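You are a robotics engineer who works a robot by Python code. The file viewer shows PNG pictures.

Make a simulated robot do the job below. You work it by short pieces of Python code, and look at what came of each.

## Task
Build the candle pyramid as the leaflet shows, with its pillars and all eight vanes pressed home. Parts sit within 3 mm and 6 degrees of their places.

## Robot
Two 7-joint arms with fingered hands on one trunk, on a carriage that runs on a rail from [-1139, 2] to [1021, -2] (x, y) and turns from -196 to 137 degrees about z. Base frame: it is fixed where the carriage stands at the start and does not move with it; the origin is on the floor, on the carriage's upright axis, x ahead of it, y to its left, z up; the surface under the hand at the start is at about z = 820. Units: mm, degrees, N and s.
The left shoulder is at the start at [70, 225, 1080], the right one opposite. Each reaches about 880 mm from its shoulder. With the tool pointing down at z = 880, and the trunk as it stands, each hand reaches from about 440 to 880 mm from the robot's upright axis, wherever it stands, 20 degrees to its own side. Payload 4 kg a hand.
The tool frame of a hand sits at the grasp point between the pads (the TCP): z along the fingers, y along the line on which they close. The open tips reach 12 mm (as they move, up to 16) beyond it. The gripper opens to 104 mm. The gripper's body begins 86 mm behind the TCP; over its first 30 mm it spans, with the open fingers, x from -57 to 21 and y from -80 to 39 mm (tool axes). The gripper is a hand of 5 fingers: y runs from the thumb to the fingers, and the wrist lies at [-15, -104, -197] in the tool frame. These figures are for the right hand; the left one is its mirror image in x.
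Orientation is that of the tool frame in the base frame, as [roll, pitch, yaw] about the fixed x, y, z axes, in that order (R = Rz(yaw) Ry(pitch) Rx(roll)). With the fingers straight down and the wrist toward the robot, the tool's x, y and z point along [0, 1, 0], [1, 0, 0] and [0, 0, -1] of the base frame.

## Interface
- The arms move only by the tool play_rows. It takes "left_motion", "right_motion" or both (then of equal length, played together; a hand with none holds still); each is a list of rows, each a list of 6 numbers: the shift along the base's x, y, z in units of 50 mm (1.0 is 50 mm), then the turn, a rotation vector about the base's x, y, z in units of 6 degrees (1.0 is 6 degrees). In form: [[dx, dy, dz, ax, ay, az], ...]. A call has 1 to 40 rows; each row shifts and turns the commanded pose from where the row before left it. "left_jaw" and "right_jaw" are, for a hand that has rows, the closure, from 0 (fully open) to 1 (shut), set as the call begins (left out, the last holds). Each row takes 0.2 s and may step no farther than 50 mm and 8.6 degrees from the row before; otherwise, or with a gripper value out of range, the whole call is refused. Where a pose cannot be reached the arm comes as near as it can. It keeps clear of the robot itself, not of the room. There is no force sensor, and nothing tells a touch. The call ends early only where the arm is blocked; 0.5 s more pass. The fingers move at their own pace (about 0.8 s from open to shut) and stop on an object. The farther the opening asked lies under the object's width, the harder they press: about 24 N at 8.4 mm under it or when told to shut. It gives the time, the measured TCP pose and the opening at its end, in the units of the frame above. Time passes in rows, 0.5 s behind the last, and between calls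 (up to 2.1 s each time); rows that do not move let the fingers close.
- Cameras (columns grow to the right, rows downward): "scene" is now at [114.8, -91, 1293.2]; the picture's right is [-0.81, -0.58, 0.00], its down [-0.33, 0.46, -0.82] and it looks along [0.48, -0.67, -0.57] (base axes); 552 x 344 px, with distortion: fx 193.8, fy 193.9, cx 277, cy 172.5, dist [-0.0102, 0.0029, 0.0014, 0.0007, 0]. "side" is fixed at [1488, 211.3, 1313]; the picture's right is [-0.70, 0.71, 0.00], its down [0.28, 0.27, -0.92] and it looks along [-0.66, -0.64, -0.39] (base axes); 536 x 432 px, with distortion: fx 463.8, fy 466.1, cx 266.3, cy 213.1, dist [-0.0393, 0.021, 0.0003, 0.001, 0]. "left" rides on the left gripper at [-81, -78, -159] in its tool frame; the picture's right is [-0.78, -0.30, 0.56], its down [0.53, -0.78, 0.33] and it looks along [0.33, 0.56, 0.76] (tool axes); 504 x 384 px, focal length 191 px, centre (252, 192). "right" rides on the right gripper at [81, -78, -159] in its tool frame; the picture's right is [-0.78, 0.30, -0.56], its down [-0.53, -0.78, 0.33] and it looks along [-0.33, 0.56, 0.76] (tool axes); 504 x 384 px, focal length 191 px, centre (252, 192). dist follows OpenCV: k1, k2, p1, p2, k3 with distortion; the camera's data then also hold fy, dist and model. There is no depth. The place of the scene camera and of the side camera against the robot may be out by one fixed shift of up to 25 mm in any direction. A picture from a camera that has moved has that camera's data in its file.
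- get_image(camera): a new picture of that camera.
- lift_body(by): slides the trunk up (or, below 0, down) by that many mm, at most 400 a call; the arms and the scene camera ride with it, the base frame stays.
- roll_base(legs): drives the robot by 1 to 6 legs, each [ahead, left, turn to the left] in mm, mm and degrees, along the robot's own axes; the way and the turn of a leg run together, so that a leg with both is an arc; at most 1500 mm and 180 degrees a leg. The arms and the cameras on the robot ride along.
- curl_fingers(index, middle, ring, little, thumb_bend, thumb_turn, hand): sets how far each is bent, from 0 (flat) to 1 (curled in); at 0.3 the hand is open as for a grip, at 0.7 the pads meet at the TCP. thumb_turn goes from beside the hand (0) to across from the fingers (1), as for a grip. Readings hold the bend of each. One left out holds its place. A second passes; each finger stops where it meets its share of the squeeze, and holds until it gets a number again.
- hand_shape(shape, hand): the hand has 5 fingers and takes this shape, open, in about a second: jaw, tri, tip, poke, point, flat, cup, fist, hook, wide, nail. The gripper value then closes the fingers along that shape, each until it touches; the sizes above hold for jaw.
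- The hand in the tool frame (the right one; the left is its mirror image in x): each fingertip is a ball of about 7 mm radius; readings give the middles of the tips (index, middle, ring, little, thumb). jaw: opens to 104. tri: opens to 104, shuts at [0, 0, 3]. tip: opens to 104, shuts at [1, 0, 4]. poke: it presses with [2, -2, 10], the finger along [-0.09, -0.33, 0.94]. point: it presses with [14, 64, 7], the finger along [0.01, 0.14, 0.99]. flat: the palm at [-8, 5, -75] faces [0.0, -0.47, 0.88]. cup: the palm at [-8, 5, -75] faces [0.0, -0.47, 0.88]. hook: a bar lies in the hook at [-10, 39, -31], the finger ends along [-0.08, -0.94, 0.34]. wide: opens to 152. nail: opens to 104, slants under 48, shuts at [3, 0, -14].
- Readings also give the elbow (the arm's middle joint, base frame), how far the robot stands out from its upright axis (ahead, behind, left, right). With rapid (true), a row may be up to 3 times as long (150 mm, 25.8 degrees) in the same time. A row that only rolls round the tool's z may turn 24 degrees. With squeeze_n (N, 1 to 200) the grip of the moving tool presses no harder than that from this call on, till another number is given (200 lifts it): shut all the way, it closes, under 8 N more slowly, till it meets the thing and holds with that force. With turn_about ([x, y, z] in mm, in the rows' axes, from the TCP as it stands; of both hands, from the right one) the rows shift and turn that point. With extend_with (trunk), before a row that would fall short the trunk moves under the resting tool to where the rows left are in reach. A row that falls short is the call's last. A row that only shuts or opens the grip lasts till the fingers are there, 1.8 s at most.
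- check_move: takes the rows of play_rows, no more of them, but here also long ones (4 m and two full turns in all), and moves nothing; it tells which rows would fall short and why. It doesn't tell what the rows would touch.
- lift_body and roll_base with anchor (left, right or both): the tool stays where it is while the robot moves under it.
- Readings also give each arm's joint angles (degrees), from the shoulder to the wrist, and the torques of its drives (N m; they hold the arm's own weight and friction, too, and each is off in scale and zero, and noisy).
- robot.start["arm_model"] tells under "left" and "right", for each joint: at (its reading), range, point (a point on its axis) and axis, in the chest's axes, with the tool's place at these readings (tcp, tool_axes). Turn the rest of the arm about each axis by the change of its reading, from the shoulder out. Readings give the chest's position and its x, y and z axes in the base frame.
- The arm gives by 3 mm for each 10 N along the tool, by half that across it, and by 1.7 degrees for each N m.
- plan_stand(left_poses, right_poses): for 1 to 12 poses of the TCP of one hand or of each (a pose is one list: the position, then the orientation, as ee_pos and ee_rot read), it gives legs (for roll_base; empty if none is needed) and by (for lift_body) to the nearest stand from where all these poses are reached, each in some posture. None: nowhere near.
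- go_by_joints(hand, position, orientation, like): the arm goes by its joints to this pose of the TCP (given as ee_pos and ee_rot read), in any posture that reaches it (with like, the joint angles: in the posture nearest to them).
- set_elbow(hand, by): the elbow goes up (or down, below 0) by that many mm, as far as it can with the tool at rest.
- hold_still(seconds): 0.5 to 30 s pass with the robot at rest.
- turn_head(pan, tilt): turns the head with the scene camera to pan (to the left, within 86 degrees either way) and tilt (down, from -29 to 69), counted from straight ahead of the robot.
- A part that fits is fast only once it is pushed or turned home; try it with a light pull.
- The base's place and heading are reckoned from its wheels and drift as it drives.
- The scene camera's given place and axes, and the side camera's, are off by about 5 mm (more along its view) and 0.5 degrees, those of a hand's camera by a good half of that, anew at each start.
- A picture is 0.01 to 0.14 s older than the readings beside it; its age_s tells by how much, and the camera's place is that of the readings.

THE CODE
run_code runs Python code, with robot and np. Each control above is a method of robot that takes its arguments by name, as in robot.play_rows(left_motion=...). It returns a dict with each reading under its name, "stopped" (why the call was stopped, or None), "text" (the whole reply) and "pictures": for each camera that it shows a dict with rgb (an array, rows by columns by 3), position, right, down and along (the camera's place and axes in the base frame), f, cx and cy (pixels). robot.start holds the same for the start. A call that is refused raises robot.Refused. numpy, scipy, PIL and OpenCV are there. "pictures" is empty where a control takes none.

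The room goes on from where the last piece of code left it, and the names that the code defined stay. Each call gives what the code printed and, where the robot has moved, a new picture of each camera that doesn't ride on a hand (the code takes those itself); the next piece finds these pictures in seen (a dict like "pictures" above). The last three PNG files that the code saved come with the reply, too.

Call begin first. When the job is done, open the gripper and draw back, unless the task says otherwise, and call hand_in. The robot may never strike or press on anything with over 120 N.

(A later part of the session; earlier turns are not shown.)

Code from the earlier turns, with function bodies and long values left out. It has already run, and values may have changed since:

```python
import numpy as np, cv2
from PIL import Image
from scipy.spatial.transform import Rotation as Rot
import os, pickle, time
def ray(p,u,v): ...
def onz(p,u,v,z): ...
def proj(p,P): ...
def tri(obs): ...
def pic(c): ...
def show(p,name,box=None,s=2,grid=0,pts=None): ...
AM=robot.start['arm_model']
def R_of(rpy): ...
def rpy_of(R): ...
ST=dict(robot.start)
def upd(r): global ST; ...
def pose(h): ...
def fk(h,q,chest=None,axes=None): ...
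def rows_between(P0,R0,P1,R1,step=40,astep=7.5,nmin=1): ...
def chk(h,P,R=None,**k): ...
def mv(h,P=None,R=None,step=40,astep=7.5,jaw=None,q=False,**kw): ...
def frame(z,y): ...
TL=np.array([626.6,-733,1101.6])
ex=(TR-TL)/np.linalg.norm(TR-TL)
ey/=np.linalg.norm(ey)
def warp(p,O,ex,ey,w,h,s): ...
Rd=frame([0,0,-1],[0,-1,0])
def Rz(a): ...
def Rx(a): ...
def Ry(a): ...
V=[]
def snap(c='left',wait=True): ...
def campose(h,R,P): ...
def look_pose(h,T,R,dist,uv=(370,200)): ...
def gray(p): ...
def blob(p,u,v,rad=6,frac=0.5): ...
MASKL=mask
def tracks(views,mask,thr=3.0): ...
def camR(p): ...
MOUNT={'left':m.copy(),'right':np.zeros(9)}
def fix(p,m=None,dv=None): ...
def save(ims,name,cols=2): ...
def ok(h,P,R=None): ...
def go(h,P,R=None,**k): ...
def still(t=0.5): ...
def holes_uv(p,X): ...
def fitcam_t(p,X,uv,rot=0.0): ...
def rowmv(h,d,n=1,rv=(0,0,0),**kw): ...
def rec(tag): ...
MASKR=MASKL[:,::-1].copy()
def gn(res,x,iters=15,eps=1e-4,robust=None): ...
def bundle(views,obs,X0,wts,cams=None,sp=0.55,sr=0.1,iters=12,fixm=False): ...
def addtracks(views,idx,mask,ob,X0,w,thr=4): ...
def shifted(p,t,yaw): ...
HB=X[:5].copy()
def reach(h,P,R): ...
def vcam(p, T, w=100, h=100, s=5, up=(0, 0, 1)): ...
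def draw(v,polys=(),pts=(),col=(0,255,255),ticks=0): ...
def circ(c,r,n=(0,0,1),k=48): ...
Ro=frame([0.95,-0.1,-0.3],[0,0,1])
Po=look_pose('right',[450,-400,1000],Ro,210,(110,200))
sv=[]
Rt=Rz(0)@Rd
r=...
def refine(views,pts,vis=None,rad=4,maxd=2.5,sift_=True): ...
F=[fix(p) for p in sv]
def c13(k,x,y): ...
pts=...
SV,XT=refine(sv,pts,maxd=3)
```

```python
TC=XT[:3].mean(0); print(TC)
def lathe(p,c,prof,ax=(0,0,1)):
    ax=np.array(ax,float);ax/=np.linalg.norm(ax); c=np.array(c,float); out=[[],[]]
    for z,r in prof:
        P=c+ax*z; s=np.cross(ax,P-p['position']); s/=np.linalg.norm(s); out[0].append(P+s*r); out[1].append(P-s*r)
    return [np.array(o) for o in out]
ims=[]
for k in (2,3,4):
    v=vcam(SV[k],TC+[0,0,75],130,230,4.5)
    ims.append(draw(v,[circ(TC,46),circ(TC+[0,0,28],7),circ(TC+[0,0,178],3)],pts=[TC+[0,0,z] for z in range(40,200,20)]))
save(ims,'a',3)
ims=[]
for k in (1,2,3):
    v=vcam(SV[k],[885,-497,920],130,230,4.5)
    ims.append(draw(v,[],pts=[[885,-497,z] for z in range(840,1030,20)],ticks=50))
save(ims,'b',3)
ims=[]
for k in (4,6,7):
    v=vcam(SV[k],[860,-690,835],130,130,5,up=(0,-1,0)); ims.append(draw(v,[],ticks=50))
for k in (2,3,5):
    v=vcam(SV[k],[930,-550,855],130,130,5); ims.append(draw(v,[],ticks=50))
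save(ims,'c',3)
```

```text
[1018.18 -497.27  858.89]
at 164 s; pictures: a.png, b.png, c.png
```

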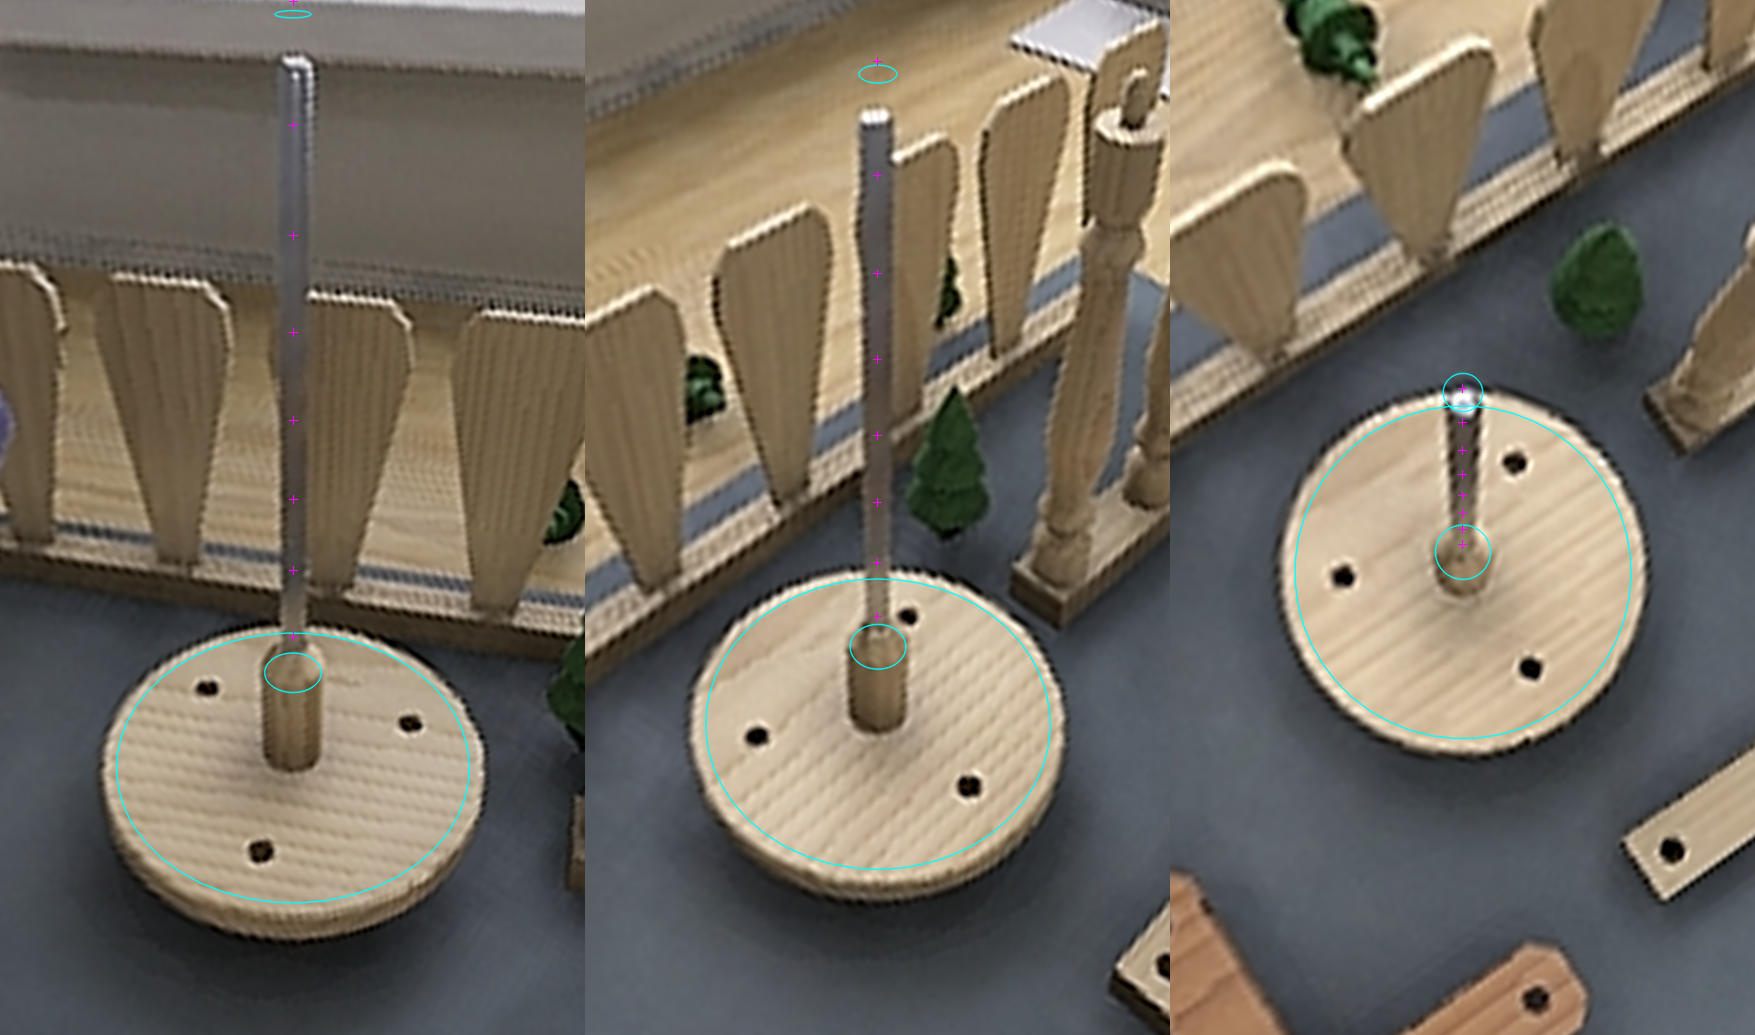

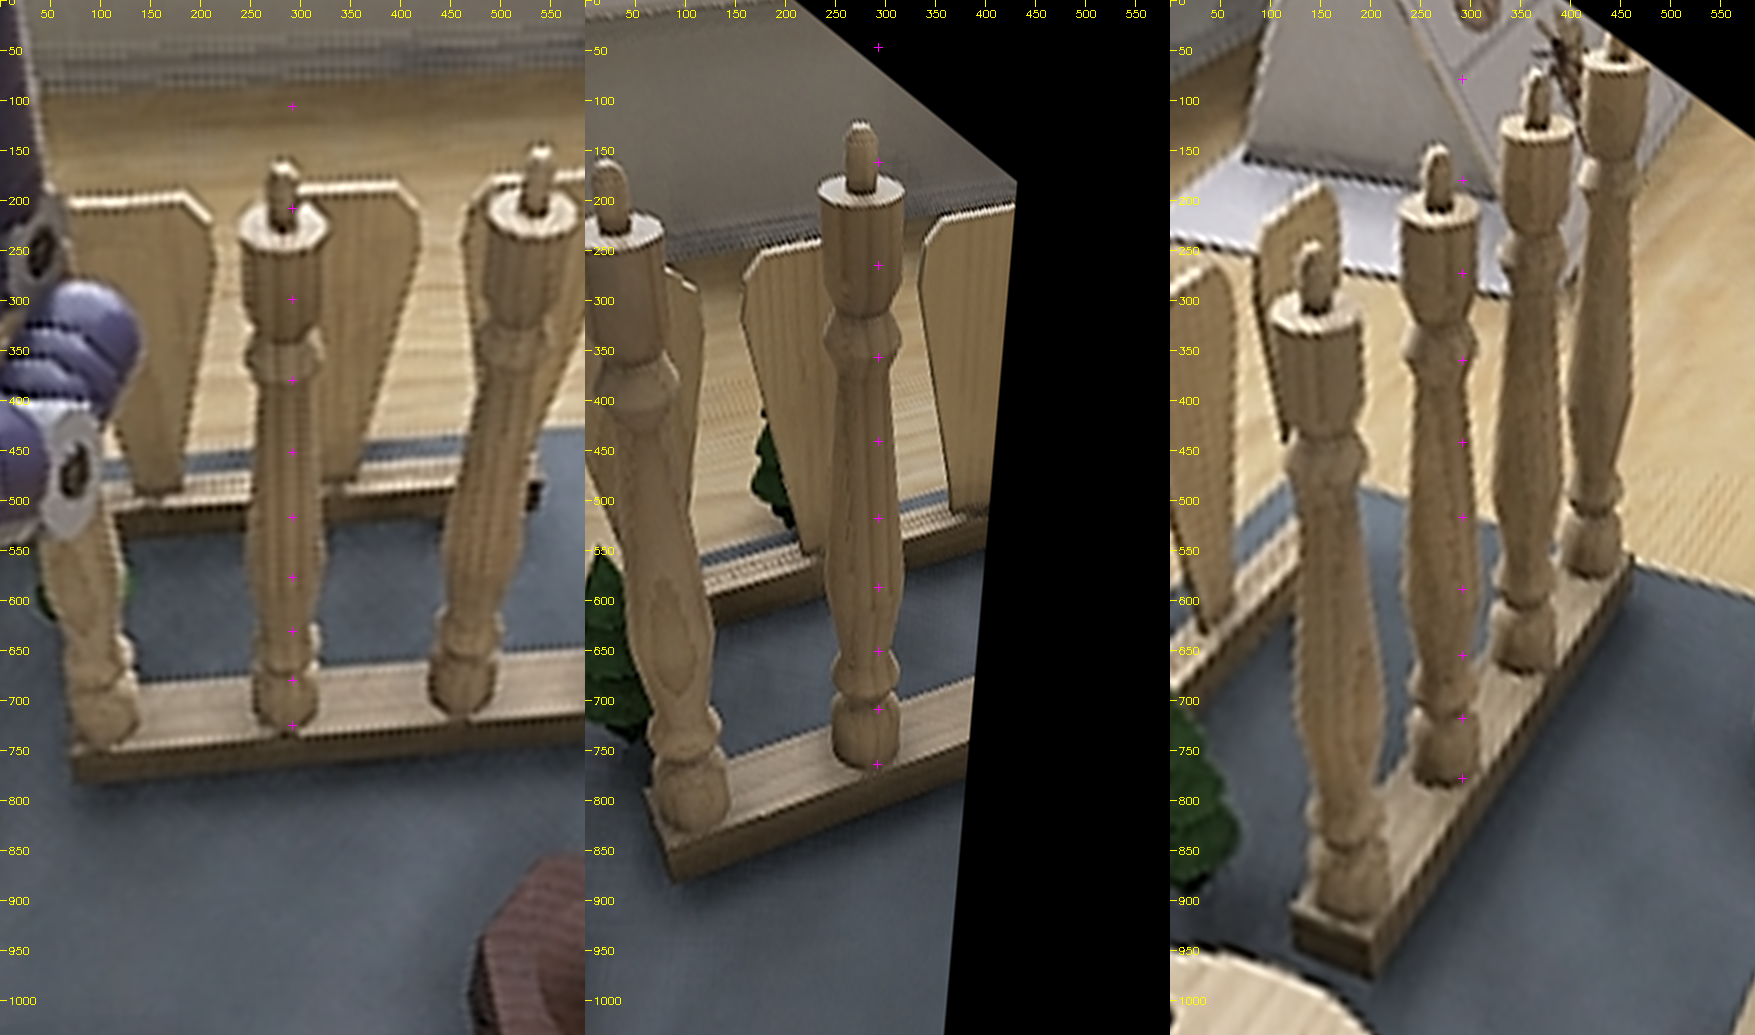

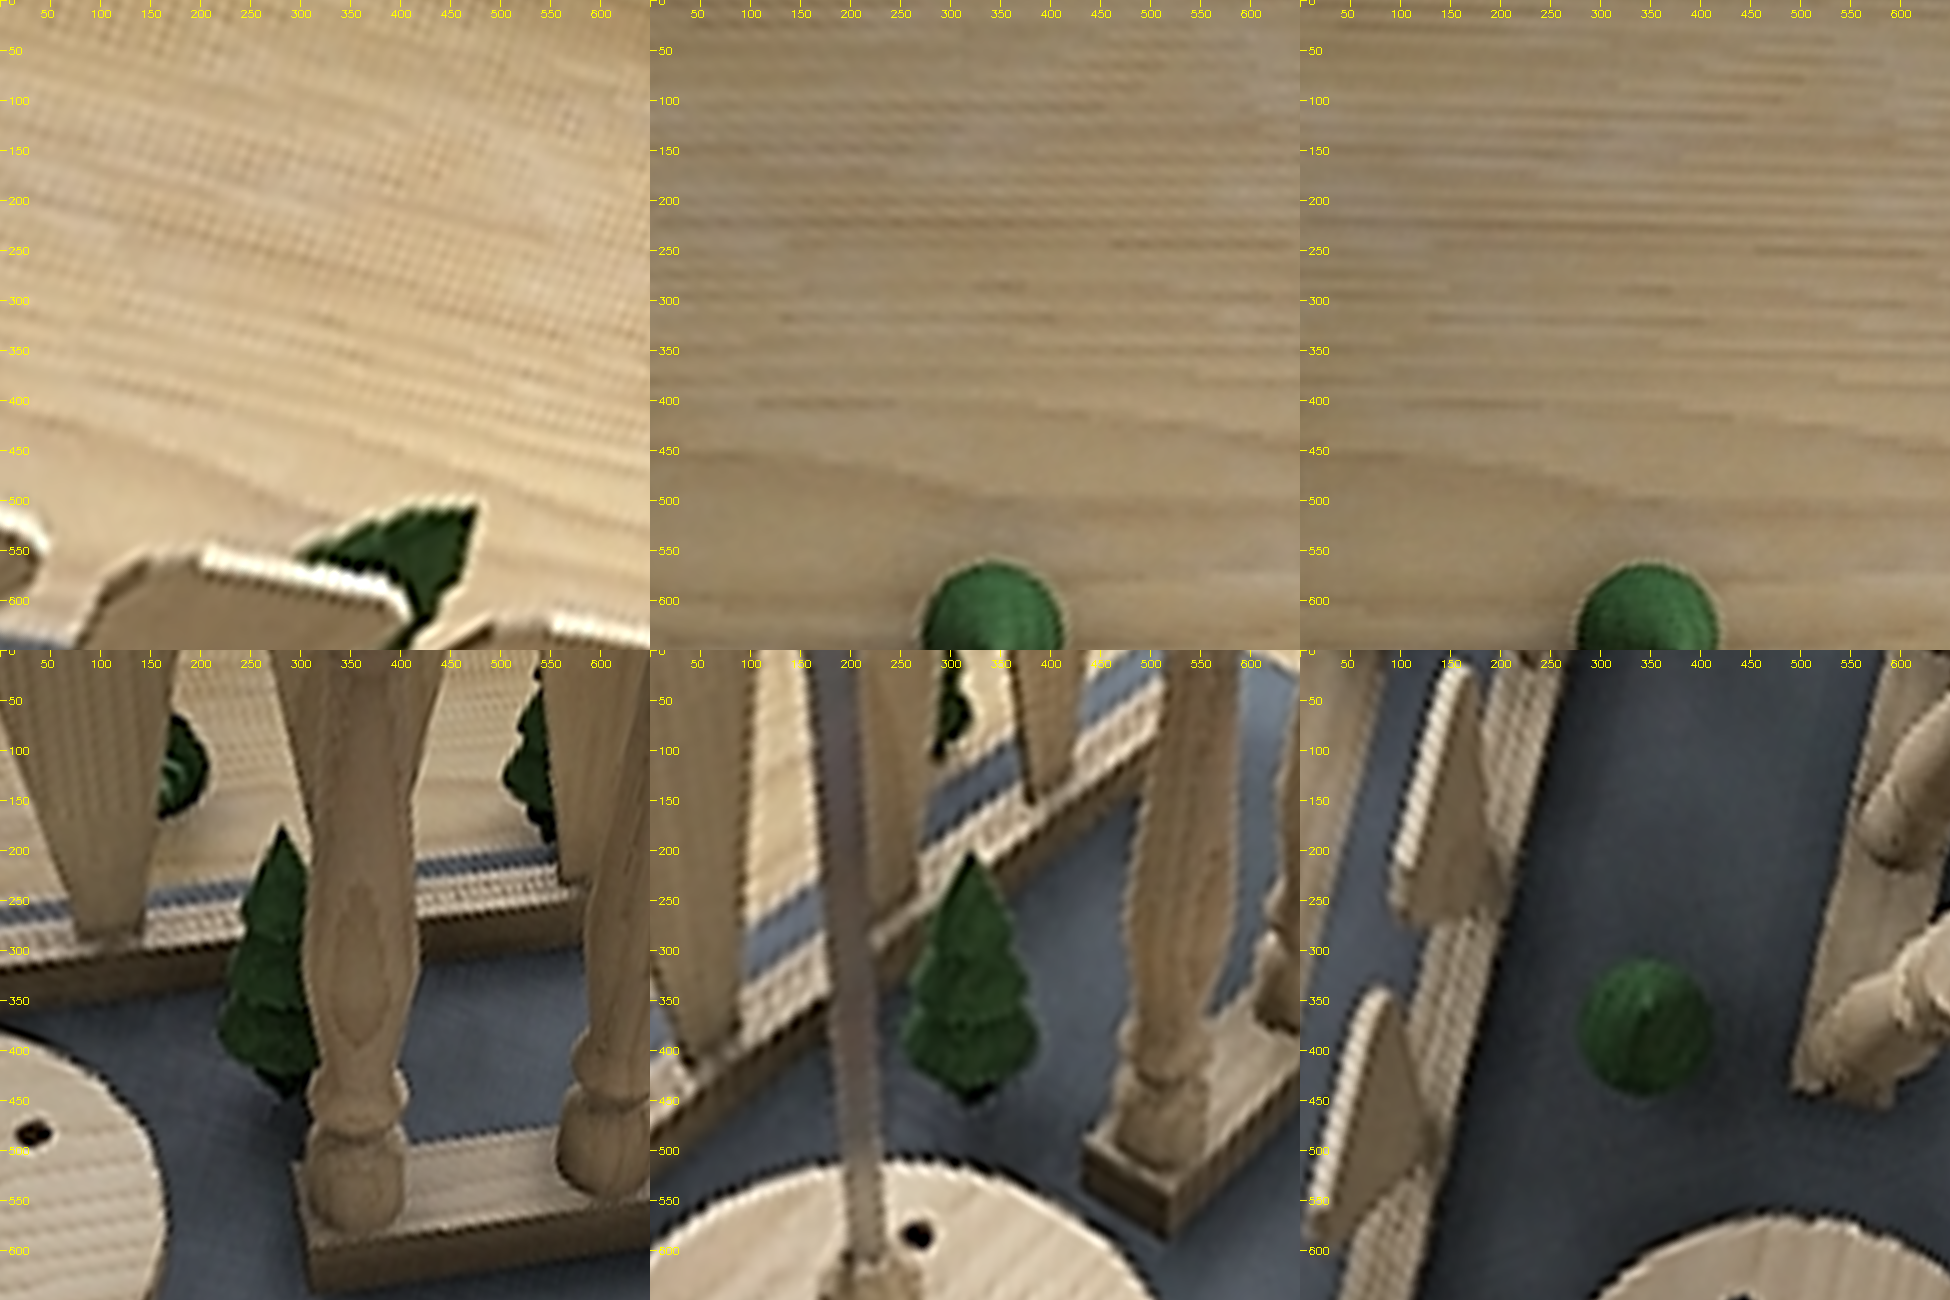

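```python
def ik(h,P,R,q0,iters=40,elb=None):
    q=np.array(q0,float); rng=np.array(AM[h]['range'])
    for it in range(iters):
        p,r,pts,axs=fk(h,q)
        e=np.r_[P-p,300*Rot.from_matrix(R@r.T).as_rotvec()]
        if np.linalg.norm(e)<0.5: return q,pts
        J=np.r_[np.cross(axs,p-pts).T,300*axs.T]
        fr=np.ones(7)
        for k in range(2):
            Jf=J*fr; dq=np.degrees(Jf.T@np.linalg.solve(Jf@Jf.T+100*np.eye(6),e))
            bad=((q+dq<rng[:,0]+2)|(q+dq>rng[:,1]-2))&(fr>0)
            if not bad.any(): break
            fr[bad]=0
        dq*=min(1,25/np.abs(dq).max()); q=np.clip(q+dq,rng[:,0]+2,rng[:,1]-2)
    return None,None
FIST=np.array([[0,10,-42,32],[-30,10,-42,32],[0,-25,-45,30],[-30,-15,-70,35],[-15,-20,-95,45],[-15,-60,-135,42],[-15,-104,-197,54],[81,-78,-159,26],[45,-92,-180,18]],float)
def spheres(h,P,R,S=FIST,elbow=None):
    S=S.copy()
    if h=='left': S[:,0]*=-1
    out=np.c_[P+S[:,:3]@R.T,S[:,3]]
    if elbow is not None:
        W=P+R@np.array([-15 if h=='right' else 15,-104,-197.])
        out=np.r_[out,[np.r_[W+(elbow-W)*t,46 if t<.8 else 64] for t in np.linspace(0.15,1,7)]]
    return out
OBS={'jig':('cyl',(-30,-470),130,940),'plate':('cyl',(498,-418),106,860)}
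def clearance(S,skip=()):
    best=(1e9,None)
    for i,(x,y,z,r) in enumerate(S):
        c=np.array([x,y,z]); ds=[(np.hypot(max(z-822,0),max(y+275,0))-r,'bench'),(y+860-r,'wall'),(np.hypot(max(y+790,0),max(z-990,0))-r,'sill')]
        a=np.clip((c-TL)@ex,0,425); b=np.clip((c-TL)@ey,0,315); ds.append((np.linalg.norm(c-TL-a*ex-b*ey)-r,'leaflet'))
        for n,o in OBS.items():
            if n in skip: continue
            if o[0]=='cyl': ds.append((np.hypot(max(np.hypot(x-o[1][0],y-o[1][1])-o[2],0),max(z-o[3],0))-r,n))
            elif o[0]=='box': ds.append((np.linalg.norm(c-np.clip(c,o[1],o[2]))-r,n))
        d,n=min(ds)
        if d<best[0]: best=(round(float(d),1),n,i)
    return best
def obs_search(h,T,az,el,dist,uvs=None,rolls=range(-180,180,15),minc=12,top=6,q0=None):
    # camera sits at azimuth az, elevation el seen from T
    sx=1 if h=='left' else -1
    if uvs is None: uvs=[(252+sx*a,b) for a in (130,170,200) for b in (110,190,270)]
    d=-np.array([np.cos(np.radians(az))*np.cos(np.radians(el)),np.sin(np.radians(az))*np.cos(np.radians(el)),np.sin(np.radians(el))])
    rt=np.array([-0.7761,-0.2966*sx,0.5566*sx]); dn=np.array([0.5348*sx,-0.7772,0.3315]); al=np.array([0.3343*sx,0.555,0.7618])
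    out=[]; qc=np.array(ST[h+'_joint angles'] if q0 is None else q0); rng=np.array(AM[h]['range'])
    for uv in uvs:
        t=al+rt*(uv[0]-252)/191.3+dn*(uv[1]-192)/191.3
        for ro in rolls:
            R=Rot.from_rotvec(d*np.radians(ro)).as_matrix()@frame(d,[0,0,1])@frame(t,[0,1,0]).T
            P=look_pose(h,T,R,dist,uv)
            if clearance(spheres(h,P,R))[0]<minc: continue
            q,pts=ik(h,P,R,qc,25)
            if q is None: continue
            c=clearance(spheres(h,P,R,elbow=pts[3]))
            if c[0]<minc: continue
            mg=np.minimum(q-rng[:,0],rng[:,1]-q).min()
            out.append((min(c[0],45)+min(mg,20),P,R,q,c,uv,ro,mg))
    out.sort(key=lambda o:-o[0])
    for o in out[:top]: print('%.0f'%o[0],'P',o[1].round(),'q',o[3].round(),o[4],o[5],'roll',o[6],'mg %.0f'%o[7])
    return out
t0=time.time()
OBS['tt']=('cyl',(498,-418),52,900); OBS['lefthand']=('cyl',(498,-418),60,1200)
o1=obs_search('right',[498,-418,856],180,14,200); print(time.time()-t0)
o2=obs_search('right',[498,-418,856],100,14,200)
```

```text
65 P [ 433. -564.  897.] q [  21.   19.  -12.   45.  122.  -75. -133.] (45.3, 'plate', 2) (82, 110) roll 0 mg 39
65 P [ 437. -554.  947.] q [  17.   19.   -8.   52.  125.  -82. -144.] (47.3, 'lefthand', 0) (52, 110) roll -15 mg 28
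65 P [ 428. -568.  910.] q [  20.   19.  -10.   45.  125.  -77. -135.] (50.1, 'leaflet', 1) (52, 110) roll 0 mg 37
63 P [ 442. -552.  933.] q [  17.   19.  -10.   53.  122.  -79. -143.] (42.8, 'lefthand', 0) (82, 110) roll -15 mg 29
56 P [ 448. -549.  909.] q [  18.   20.  -13.   54.  117.  -76. -140.] (36.5, 'lefthand', 0) (122, 110) roll -15 mg 32
54 P [ 455. -540.  915.] q [  29.   16.  -14.   28.  126.  -93. -131.] (33.8, 'bench', 6) (82, 190) roll 0 mg 22
0.7990937232971191
18 P [ 387. -405.  897.] q [ -31.   -7.    8.   93.  160.  -36. -169.] (14.8, 'plate', 2) (122, 190) roll 0 mg 3
16 P [ 401. -411.  914.] q [ -25.   -9.   11.   80.  162.  -57. -152.] (13.9, 'plate', 2) (122, 270) roll 15 mg 2
at 164 s; pictures: none, as the robot has not moved
```

```python
_,Pob,Rob=o1[0][:3]
go('right',Pob+[-40,30,70],Rob); r=go('right',Pob,Rob,step=20); print(r['right_elbow']); still()
a=snap('right'); 
v=vcam(fix(a),[498,-418,870],240,110,7); Image.fromarray(draw(v,[circ(HB[4],3),circ(HB[4],10)],pts=HB)).save('a.png')
upd(robot.hand_shape(shape='tri',hand='left'))
go('left',[TC[0],TC[1],1070],Rd,jaw=0.72); still()
b=snap('left'); q=fix(b); print(ST['left_fingertips'],ST['left_finger_gap'])
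show(q,'b',(200,150,380,330),s=6,pts=[TC+[0,0,171],*XT[:3]])
```

```text
right at [ 394.7 -533.9  968.8] err [ 1.64 -0.3   1.87] ang 0.3 gap 0.2 q [10.1, 28.1, -7.6, 69.6, 123.1, -71.3, -119.5]
right at [ 433.4 -563.9  898.4] err [ 0.34 -0.3   1.47] ang 0.1 gap 0.2 q [20.6, 18.7, -10.4, 45.1, 119.9, -76.1, -133.1]
[264.0, -207.5, 1084.9]
left at [1015.7 -499.3 1069. ] err [-2.48 -2.03 -1.  ] ang 0.3 gap 26.9 q [55.8, 84.7, -74.5, 111.8, 55.5, -42.7, 41.2]
[[-9.7, 20.8, 4.0], [8.6, 21.8, 4.0], [25.1, -6.9, -55.6], [35.9, -7.7, -61.7], [0.2, -22.2, 3.0]] 29.2
at 171 s; pictures: scene, side, a.png, b.png
```

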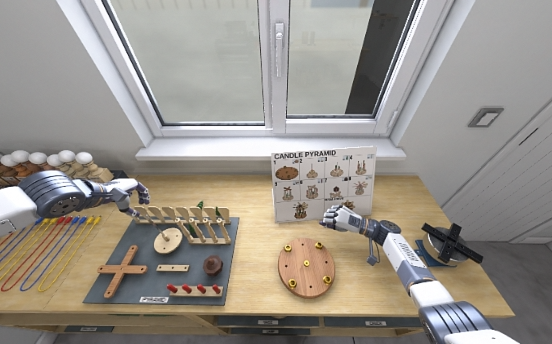

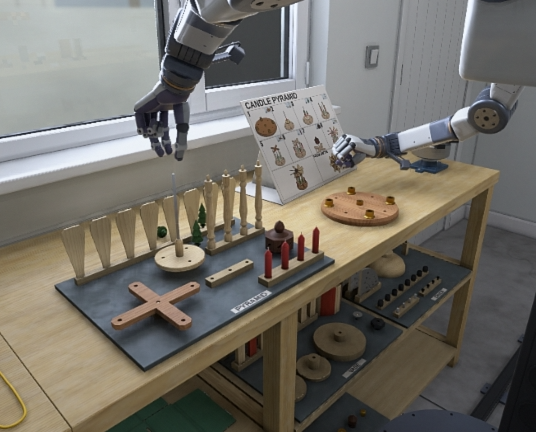

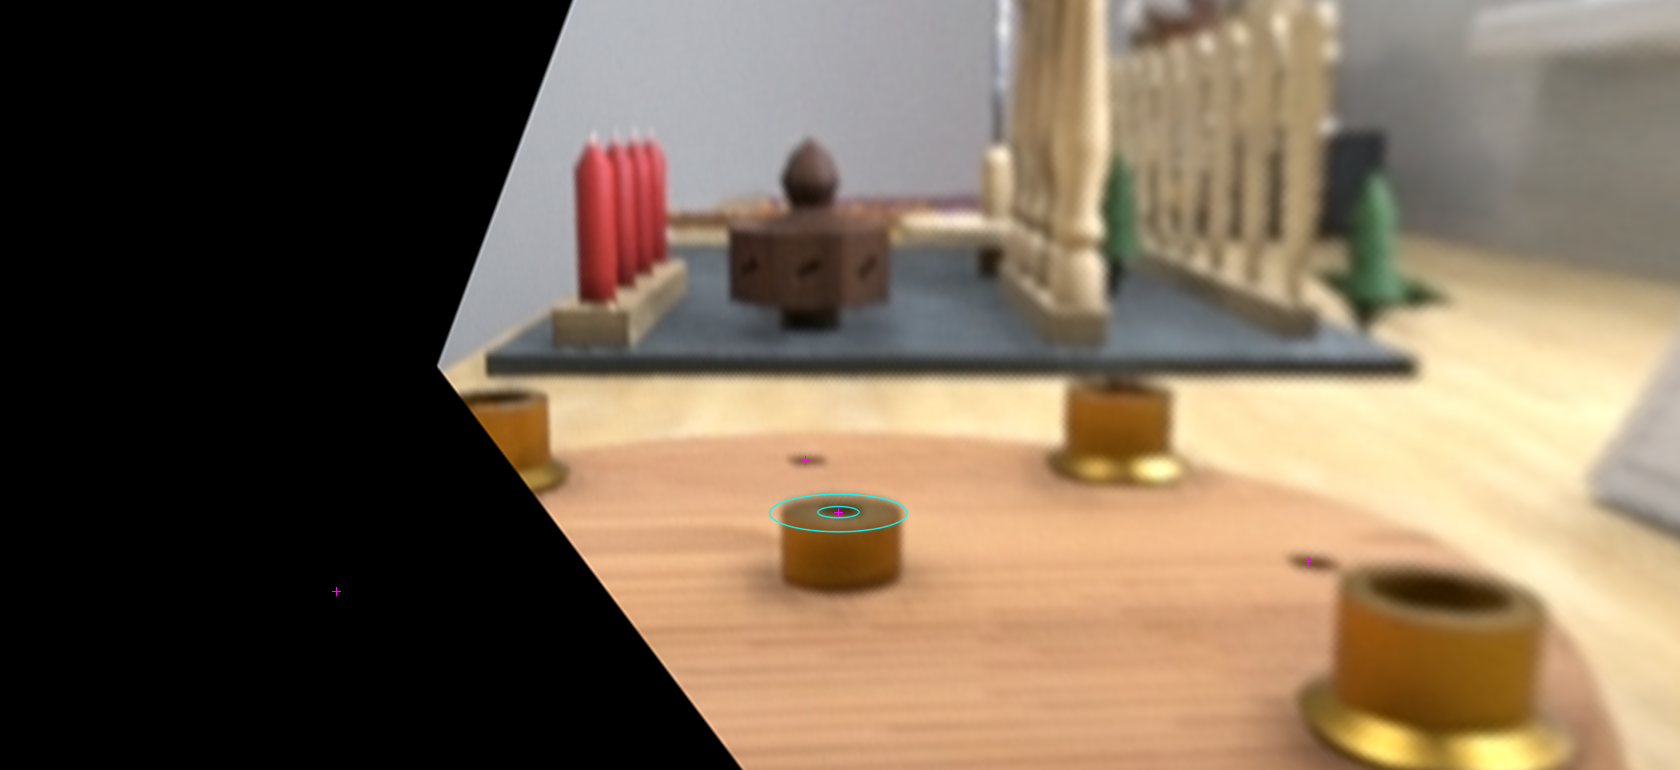

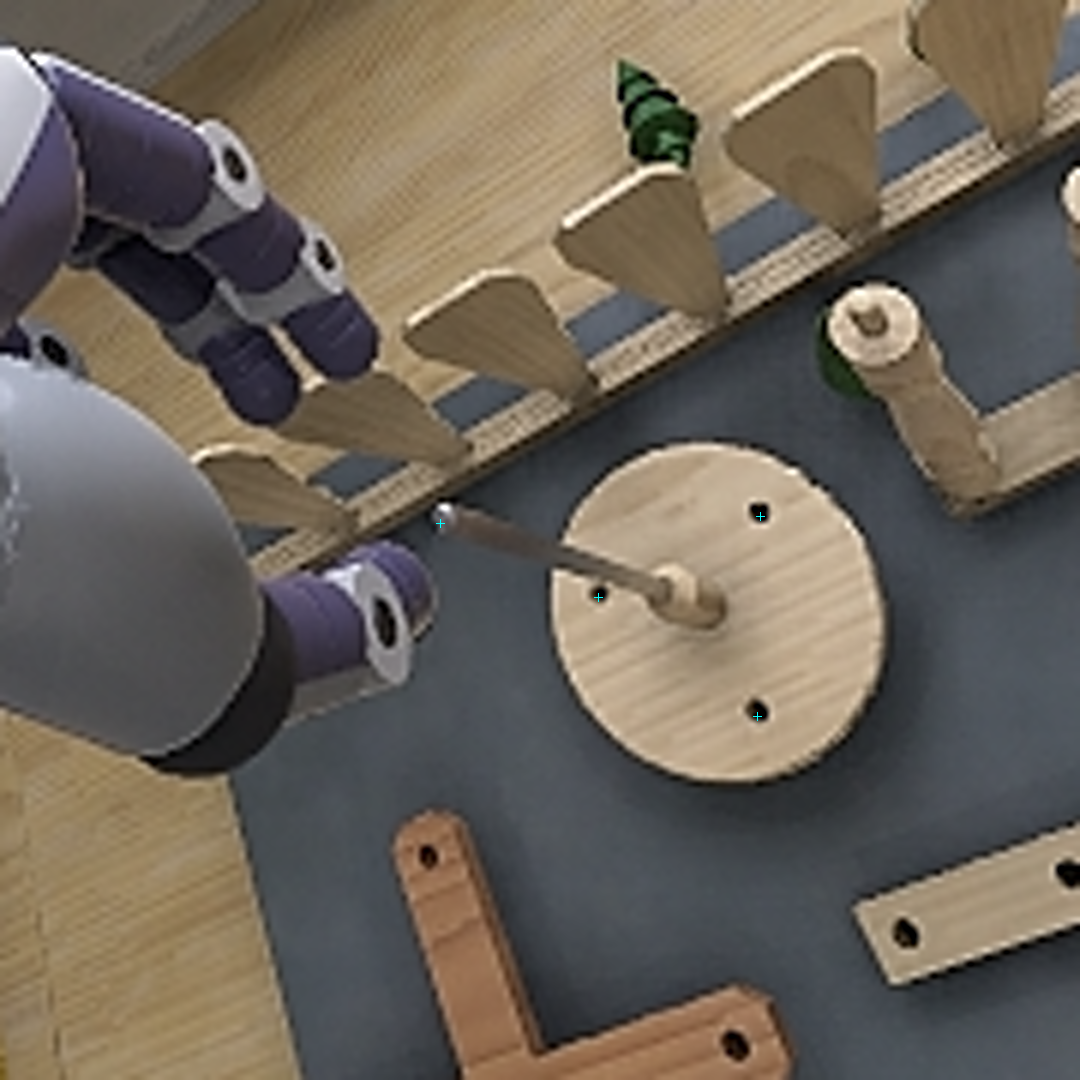

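```python
TOOLCAM={}
for h in('left','right'):
    L=[p for p in V if p['cam']==h]
    t=np.array([p['R'].T@(p['position']-p['P']) for p in L]); Rr=Rot.from_matrix([p['R'].T@camR(p) for p in L]).mean().as_matrix()
    print(h,len(L),t.mean(0),t.std(0))
    m=MOUNT[h]; t0_=t.mean(0)
    TOOLCAM[h]=(t0_+Rr@m[:3],Rr@Rot.from_rotvec(np.radians(m[3:6])).as_matrix())
def tool_of(q):
    t,Rr=TOOLCAM[q['cam']]; R=camR(q)@Rr.T; return q['position']-R@t,R
def loc(p,X,maxd=2.5,verbose=True,sp=0.7,sr=0.1,minn=2):
    q=fix(p); mk=MASKL if p['cam']=='left' else MASKR; XX=[];UV=[]
    for x in np.atleast_2d(X):
        z=(x-q['position'])@q['along']
        if z<20: continue
        u,v=proj(q,x)[0]
        if not(6<u<497 and 6<v<377) or mk[int(v),int(u)]==0: continue
        b=blob(q,u,v,int(max(4,round(4.5*191/z)+1)))
        if b and np.hypot(b[0]-u,b[1]-v)<maxd: XX.append(x);UV.append(b[:2])
    if len(XX)<minn: print('loc: too few',len(XX)); return q
    XX=np.array(XX);UV=np.array(UV)
    d,r,sd=gn(lambda d: np.r_[(proj(fix(p,dv=d),XX)-UV).ravel()/0.12,d[:3]/sp,d[3:]/sr],np.zeros(6),robust=2)
    if verbose: print('loc n',len(XX),'dv',d,'res',np.linalg.norm(r[:-6].reshape(-1,2),axis=1)*0.12)
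    return fix(p,dv=d)
def servo(h,P,R,X,tol=0.5,n=4,verbose=False):
    for i in range(n+1):
        q=loc(snap(h),X,verbose=verbose); Pt,Rt=tool_of(q); e=np.array(P)-Pt; rv=np.degrees(Rot.from_matrix(R@Rt.T).as_rotvec())
        if np.linalg.norm(e)<tol and np.linalg.norm(rv)<0.4 or i==n: break
        rowmv(h,e,n=max(2,int(np.linalg.norm(e)/8)+1),rv=rv); still()
    print('servo',i,'at',Pt,'err',-e,'rot',-rv)
    return q
q=servo('left',[TC[0],TC[1]+2,1050],Rd,XT,verbose=True)
q=servo('left',[TC[0],TC[1]+2,1018],Rd,XT,verbose=True)
show(q,'b',(200,150,380,330),s=6,pts=[TC+[0,0,171],*XT[:3]])
```

```text
left 50 [ -79.95  -78.25 -160.15] [0.84 0.85 0.85]
right 11 [  80.55  -78.61 -159.47] [1.06 1.14 0.49]
loc n 8 dv [-0.02  0.76  1.75  0.12 -0.05  0.03] res [0.03 0.05 0.12 0.23 0.03 0.25 0.06 0.16]
loc n 9 dv [-0.03  0.83  0.08  0.08  0.01  0.06] res [0.01 0.1  0.07 0.04 0.18 0.08 0.08 0.13 0.03]
loc n 9 dv [-0.14  0.58  0.48  0.05 -0.04  0.01] res [0.15 0.04 0.11 0.02 0.07 0.02 0.13 0.05 0.06]
loc n 9 dv [ 0.33  0.8   0.33  0.09 -0.04  0.05] res [0.11 0.07 0.11 0.06 0.04 0.14 0.22 0.2  0.15]
loc n 9 dv [-0.09  0.21  1.23  0.03 -0.07  0.04] res [0.04 0.03 0.09 0.09 0.14 0.05 0.06 0.07 0.08]
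servo 4 at [1017.92 -494.31 1050.64] err [-0.26  0.96  0.64] rot [-0.14 -0.19 -0.13]
loc n 9 dv [-0.09  0.21  1.23  0.03 -0.07  0.04] res [0.04 0.03 0.09 0.09 0.14 0.05 0.06 0.07 0.08]
loc n 9 dv [-0.07 -0.09  0.3   0.01 -0.05  0.01] res [0.16 0.06 0.04 0.06 0.09 0.06 0.12 0.11 0.13]
loc n 9 dv [ 0.41 -0.08  1.03  0.02 -0.12 -0.1 ] res [0.18 0.02 0.1  0.09 0.07 0.12 0.05 0.07 0.11]
loc n 9 dv [-0.37 -0.13  0.79 -0.01 -0.05 -0.  ] res [0.1  0.16 0.03 0.1  0.11 0.05 0.16 0.03 0.22]
loc n 9 dv [-0.83 -0.11 -0.33  0.    0.1   0.01] res [0.15 0.05 0.17 0.08 0.03 0.04 0.1  0.07 0.14]
servo 4 at [1019.01 -494.19 1017.28] err [ 0.83  1.08 -0.72] rot [-0.05 -0.2  -0.13]
at 182 s; pictures: scene, side, b.png
```

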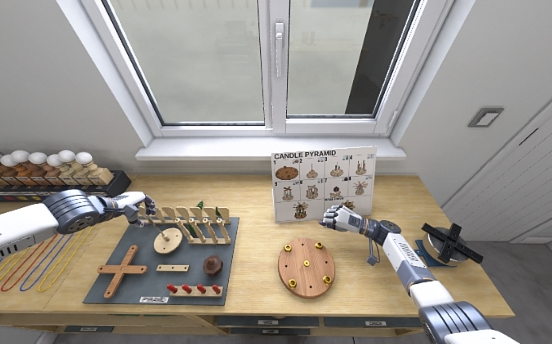

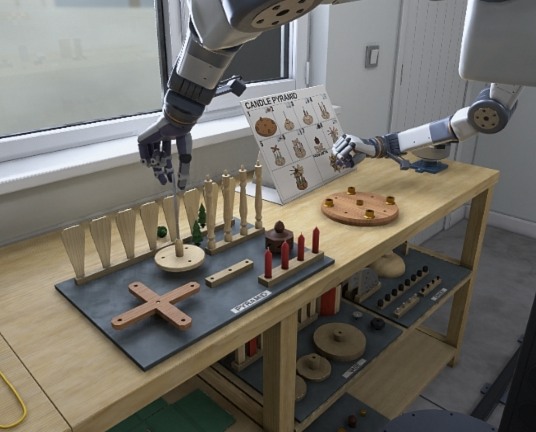

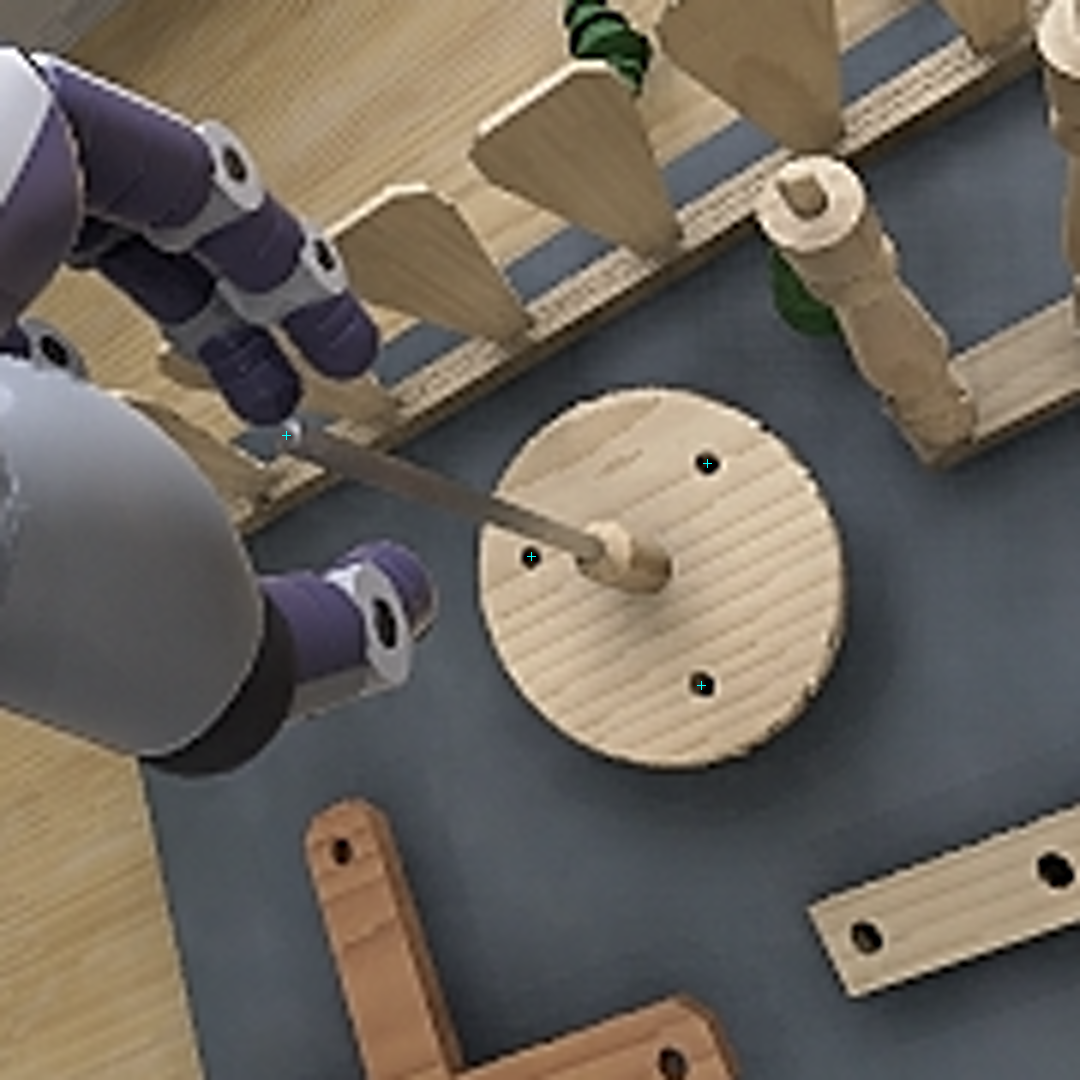

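```python
def hop(h,e,up=(0,0,6),rv=(0,0,0),n=4,**kw):
    up=np.array(up,float); e=np.array(e,float)
    rows=[list(map(float,np.r_[(up+e)/100,np.array(rv)/12]))]*2+[[0.]*6]+[list(map(float,np.r_[-up/50/n,0,0,0]))]*n
    r=upd(robot.play_rows(**{h+'_motion':rows},**kw)); return r
tg=np.array([TC[0],TC[1]+2,1018])
for e in [(0,0,0),(0,0,0),(0,0,0),(1,0,0),(0,0,0),(0,-1,0),(-1,0,0),(0,1,0),(-0.4,0,0),(0,-0.4,0)]:
    hop('left',e); q1=loc(snap(),XT,verbose=False,sp=1.5,sr=0.2); still(); q=loc(snap(),XT,verbose=False,sp=1.5,sr=0.2)
    print(e,tool_of(q1)[0]-tg,tool_of(q)[0]-tg,'read',pose('left')[0]-tg,ST['left_joint angles'])
```

```text
(0, 0, 0) [ 0.55  0.96 -0.55] [ 0.42  0.93 -0.5 ] read [ 0.42  0.87 -0.2 ] [50.1, 82.0, -76.5, 108.3, 47.7, -36.9, 46.2]
(0, 0, 0) [ 0.38  0.88 -0.34] [ 0.31  0.9  -0.34] read [ 0.32  0.87 -0.1 ] [50.0, 82.0, -76.4, 108.3, 47.7, -36.9, 46.2]
(0, 0, 0) [0.15 0.78 0.56] [0.26 0.79 0.34] read [1.02 0.47 1.7 ] [49.9, 82.0, -76.2, 108.3, 47.9, -37.0, 46.0]
(1, 0, 0) [ 1.59  0.59 -0.26] [ 1.76  0.61 -0.2 ] read [ 1.52  0.67 -1.  ] [49.7, 82.0, -76.1, 108.0, 48.1, -36.8, 45.8]
(0, 0, 0) [1.41 1.32 1.14] [0.75 1.09 0.54] read [1.72 1.17 0.3 ] [49.6, 82.1, -75.9, 108.3, 48.0, -36.9, 45.9]
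(0, -1, 0) [ 1.02  0.23 -0.28] [ 1.04  0.25 -0.83] read [ 0.62  0.67 -1.1 ] [49.4, 81.9, -75.8, 108.0, 47.9, -36.8, 45.8]
(-1, 0, 0) [ 0.2  -0.12 -0.2 ] [ 0.35 -0.07 -0.4 ] read [ 1.32 -0.33 -0.2 ] [49.3, 81.8, -75.6, 108.1, 47.9, -37.0, 45.9]
(0, 1, 0) [0.41 1.09 0.36] [ 0.61  1.16 -0.57] read [0.72 1.17 0.  ] [49.1, 82.0, -75.4, 108.3, 47.7, -37.0, 46.0]
(-0.4, 0, 0) [0.25 0.6  0.22] [ 0.31  0.69 -0.08] read [ 0.92  0.37 -0.4 ] [49.0, 81.9, -75.3, 108.2, 47.8, -37.0, 45.9]
(0, -0.4, 0) [ 0.37  0.63 -0.08] [ 0.5   0.66 -0.31] read [ 0.82  0.37 -0.6 ] [48.9, 81.9, -75.1, 108.2, 47.8, -37.0, 45.9]
at 204 s; pictures: scene, side
```

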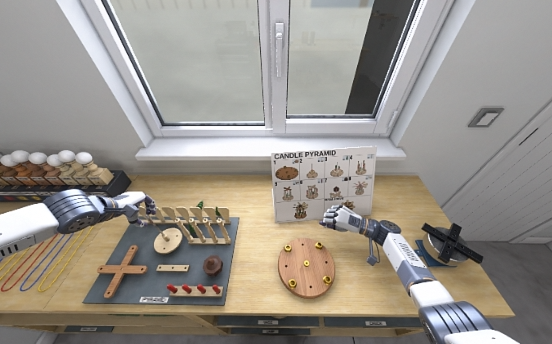

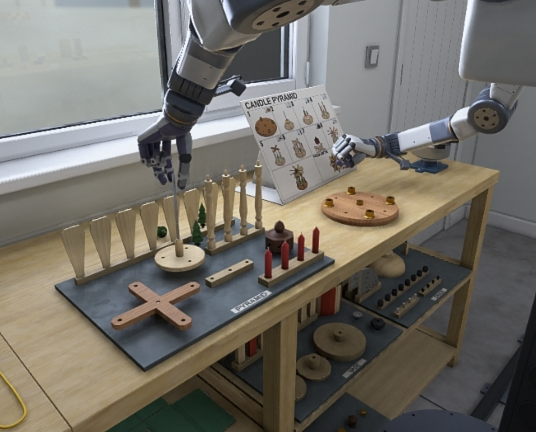

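```python
def grip(h,j,n=None,rows=1):
    k={} if n is None else dict(squeeze_n=n)
    r=upd(robot.play_rows(**{h+'_motion':[[0.]*6]*rows,h+'_jaw':j},**k)); print('gap',r[h+'_finger_gap'],'tips',r[h+'_fingertips']); return r
grip('left',0.88,10); grip('left',1.0,10); still()
q1=loc(snap(),XT)
rowmv('left',(0,0,30),n=10); still()
q2=loc(snap(),XT[3:]); print(ST['left_finger_gap'],ST['left_fingertips'])
save([show(q1,None,(200,150,380,330),s=5,pts=[TC+[0,0,171],*XT[:3]]),show(q2,None,(200,150,380,330),s=5,pts=[TC+[0,0,201],*(XT[:3]+[0,0,30])])],'b')
show(pic('side'),'a',(120,100,260,300),s=5)
```

```text
gap 11.7 tips [[-8.0, 14.0, 3.4], [9.2, 13.8, 4.2], [25.1, -6.9, -55.6], [35.9, -7.7, -61.7], [-0.4, -14.1, 3.2]]
gap 0.0 tips [[-9.4, 3.1, 2.8], [8.5, 3.1, 2.3], [25.0, -7.3, -56.6], [37.7, -8.7, -63.0], [-1.1, -4.3, 2.4]]
loc n 9 dv [ 0.1   0.2  -0.76  0.06 -0.09  0.02] res [0.6  0.26 0.07 0.13 0.08 0.11 0.25 0.09 0.08]
loc n 6 dv [ 0.32 -0.09  0.46  0.01 -0.11  0.02] res [0.07 0.05 0.05 0.07 0.09 0.1 ]
0.0 [[-8.0, 2.2, 3.5], [8.9, 0.5, 1.6], [25.2, -4.4, -66.4], [37.4, -6.7, -70.3], [-1.0, -0.3, -0.1]]
at 210 s; pictures: scene, side, b.png, a.png
```

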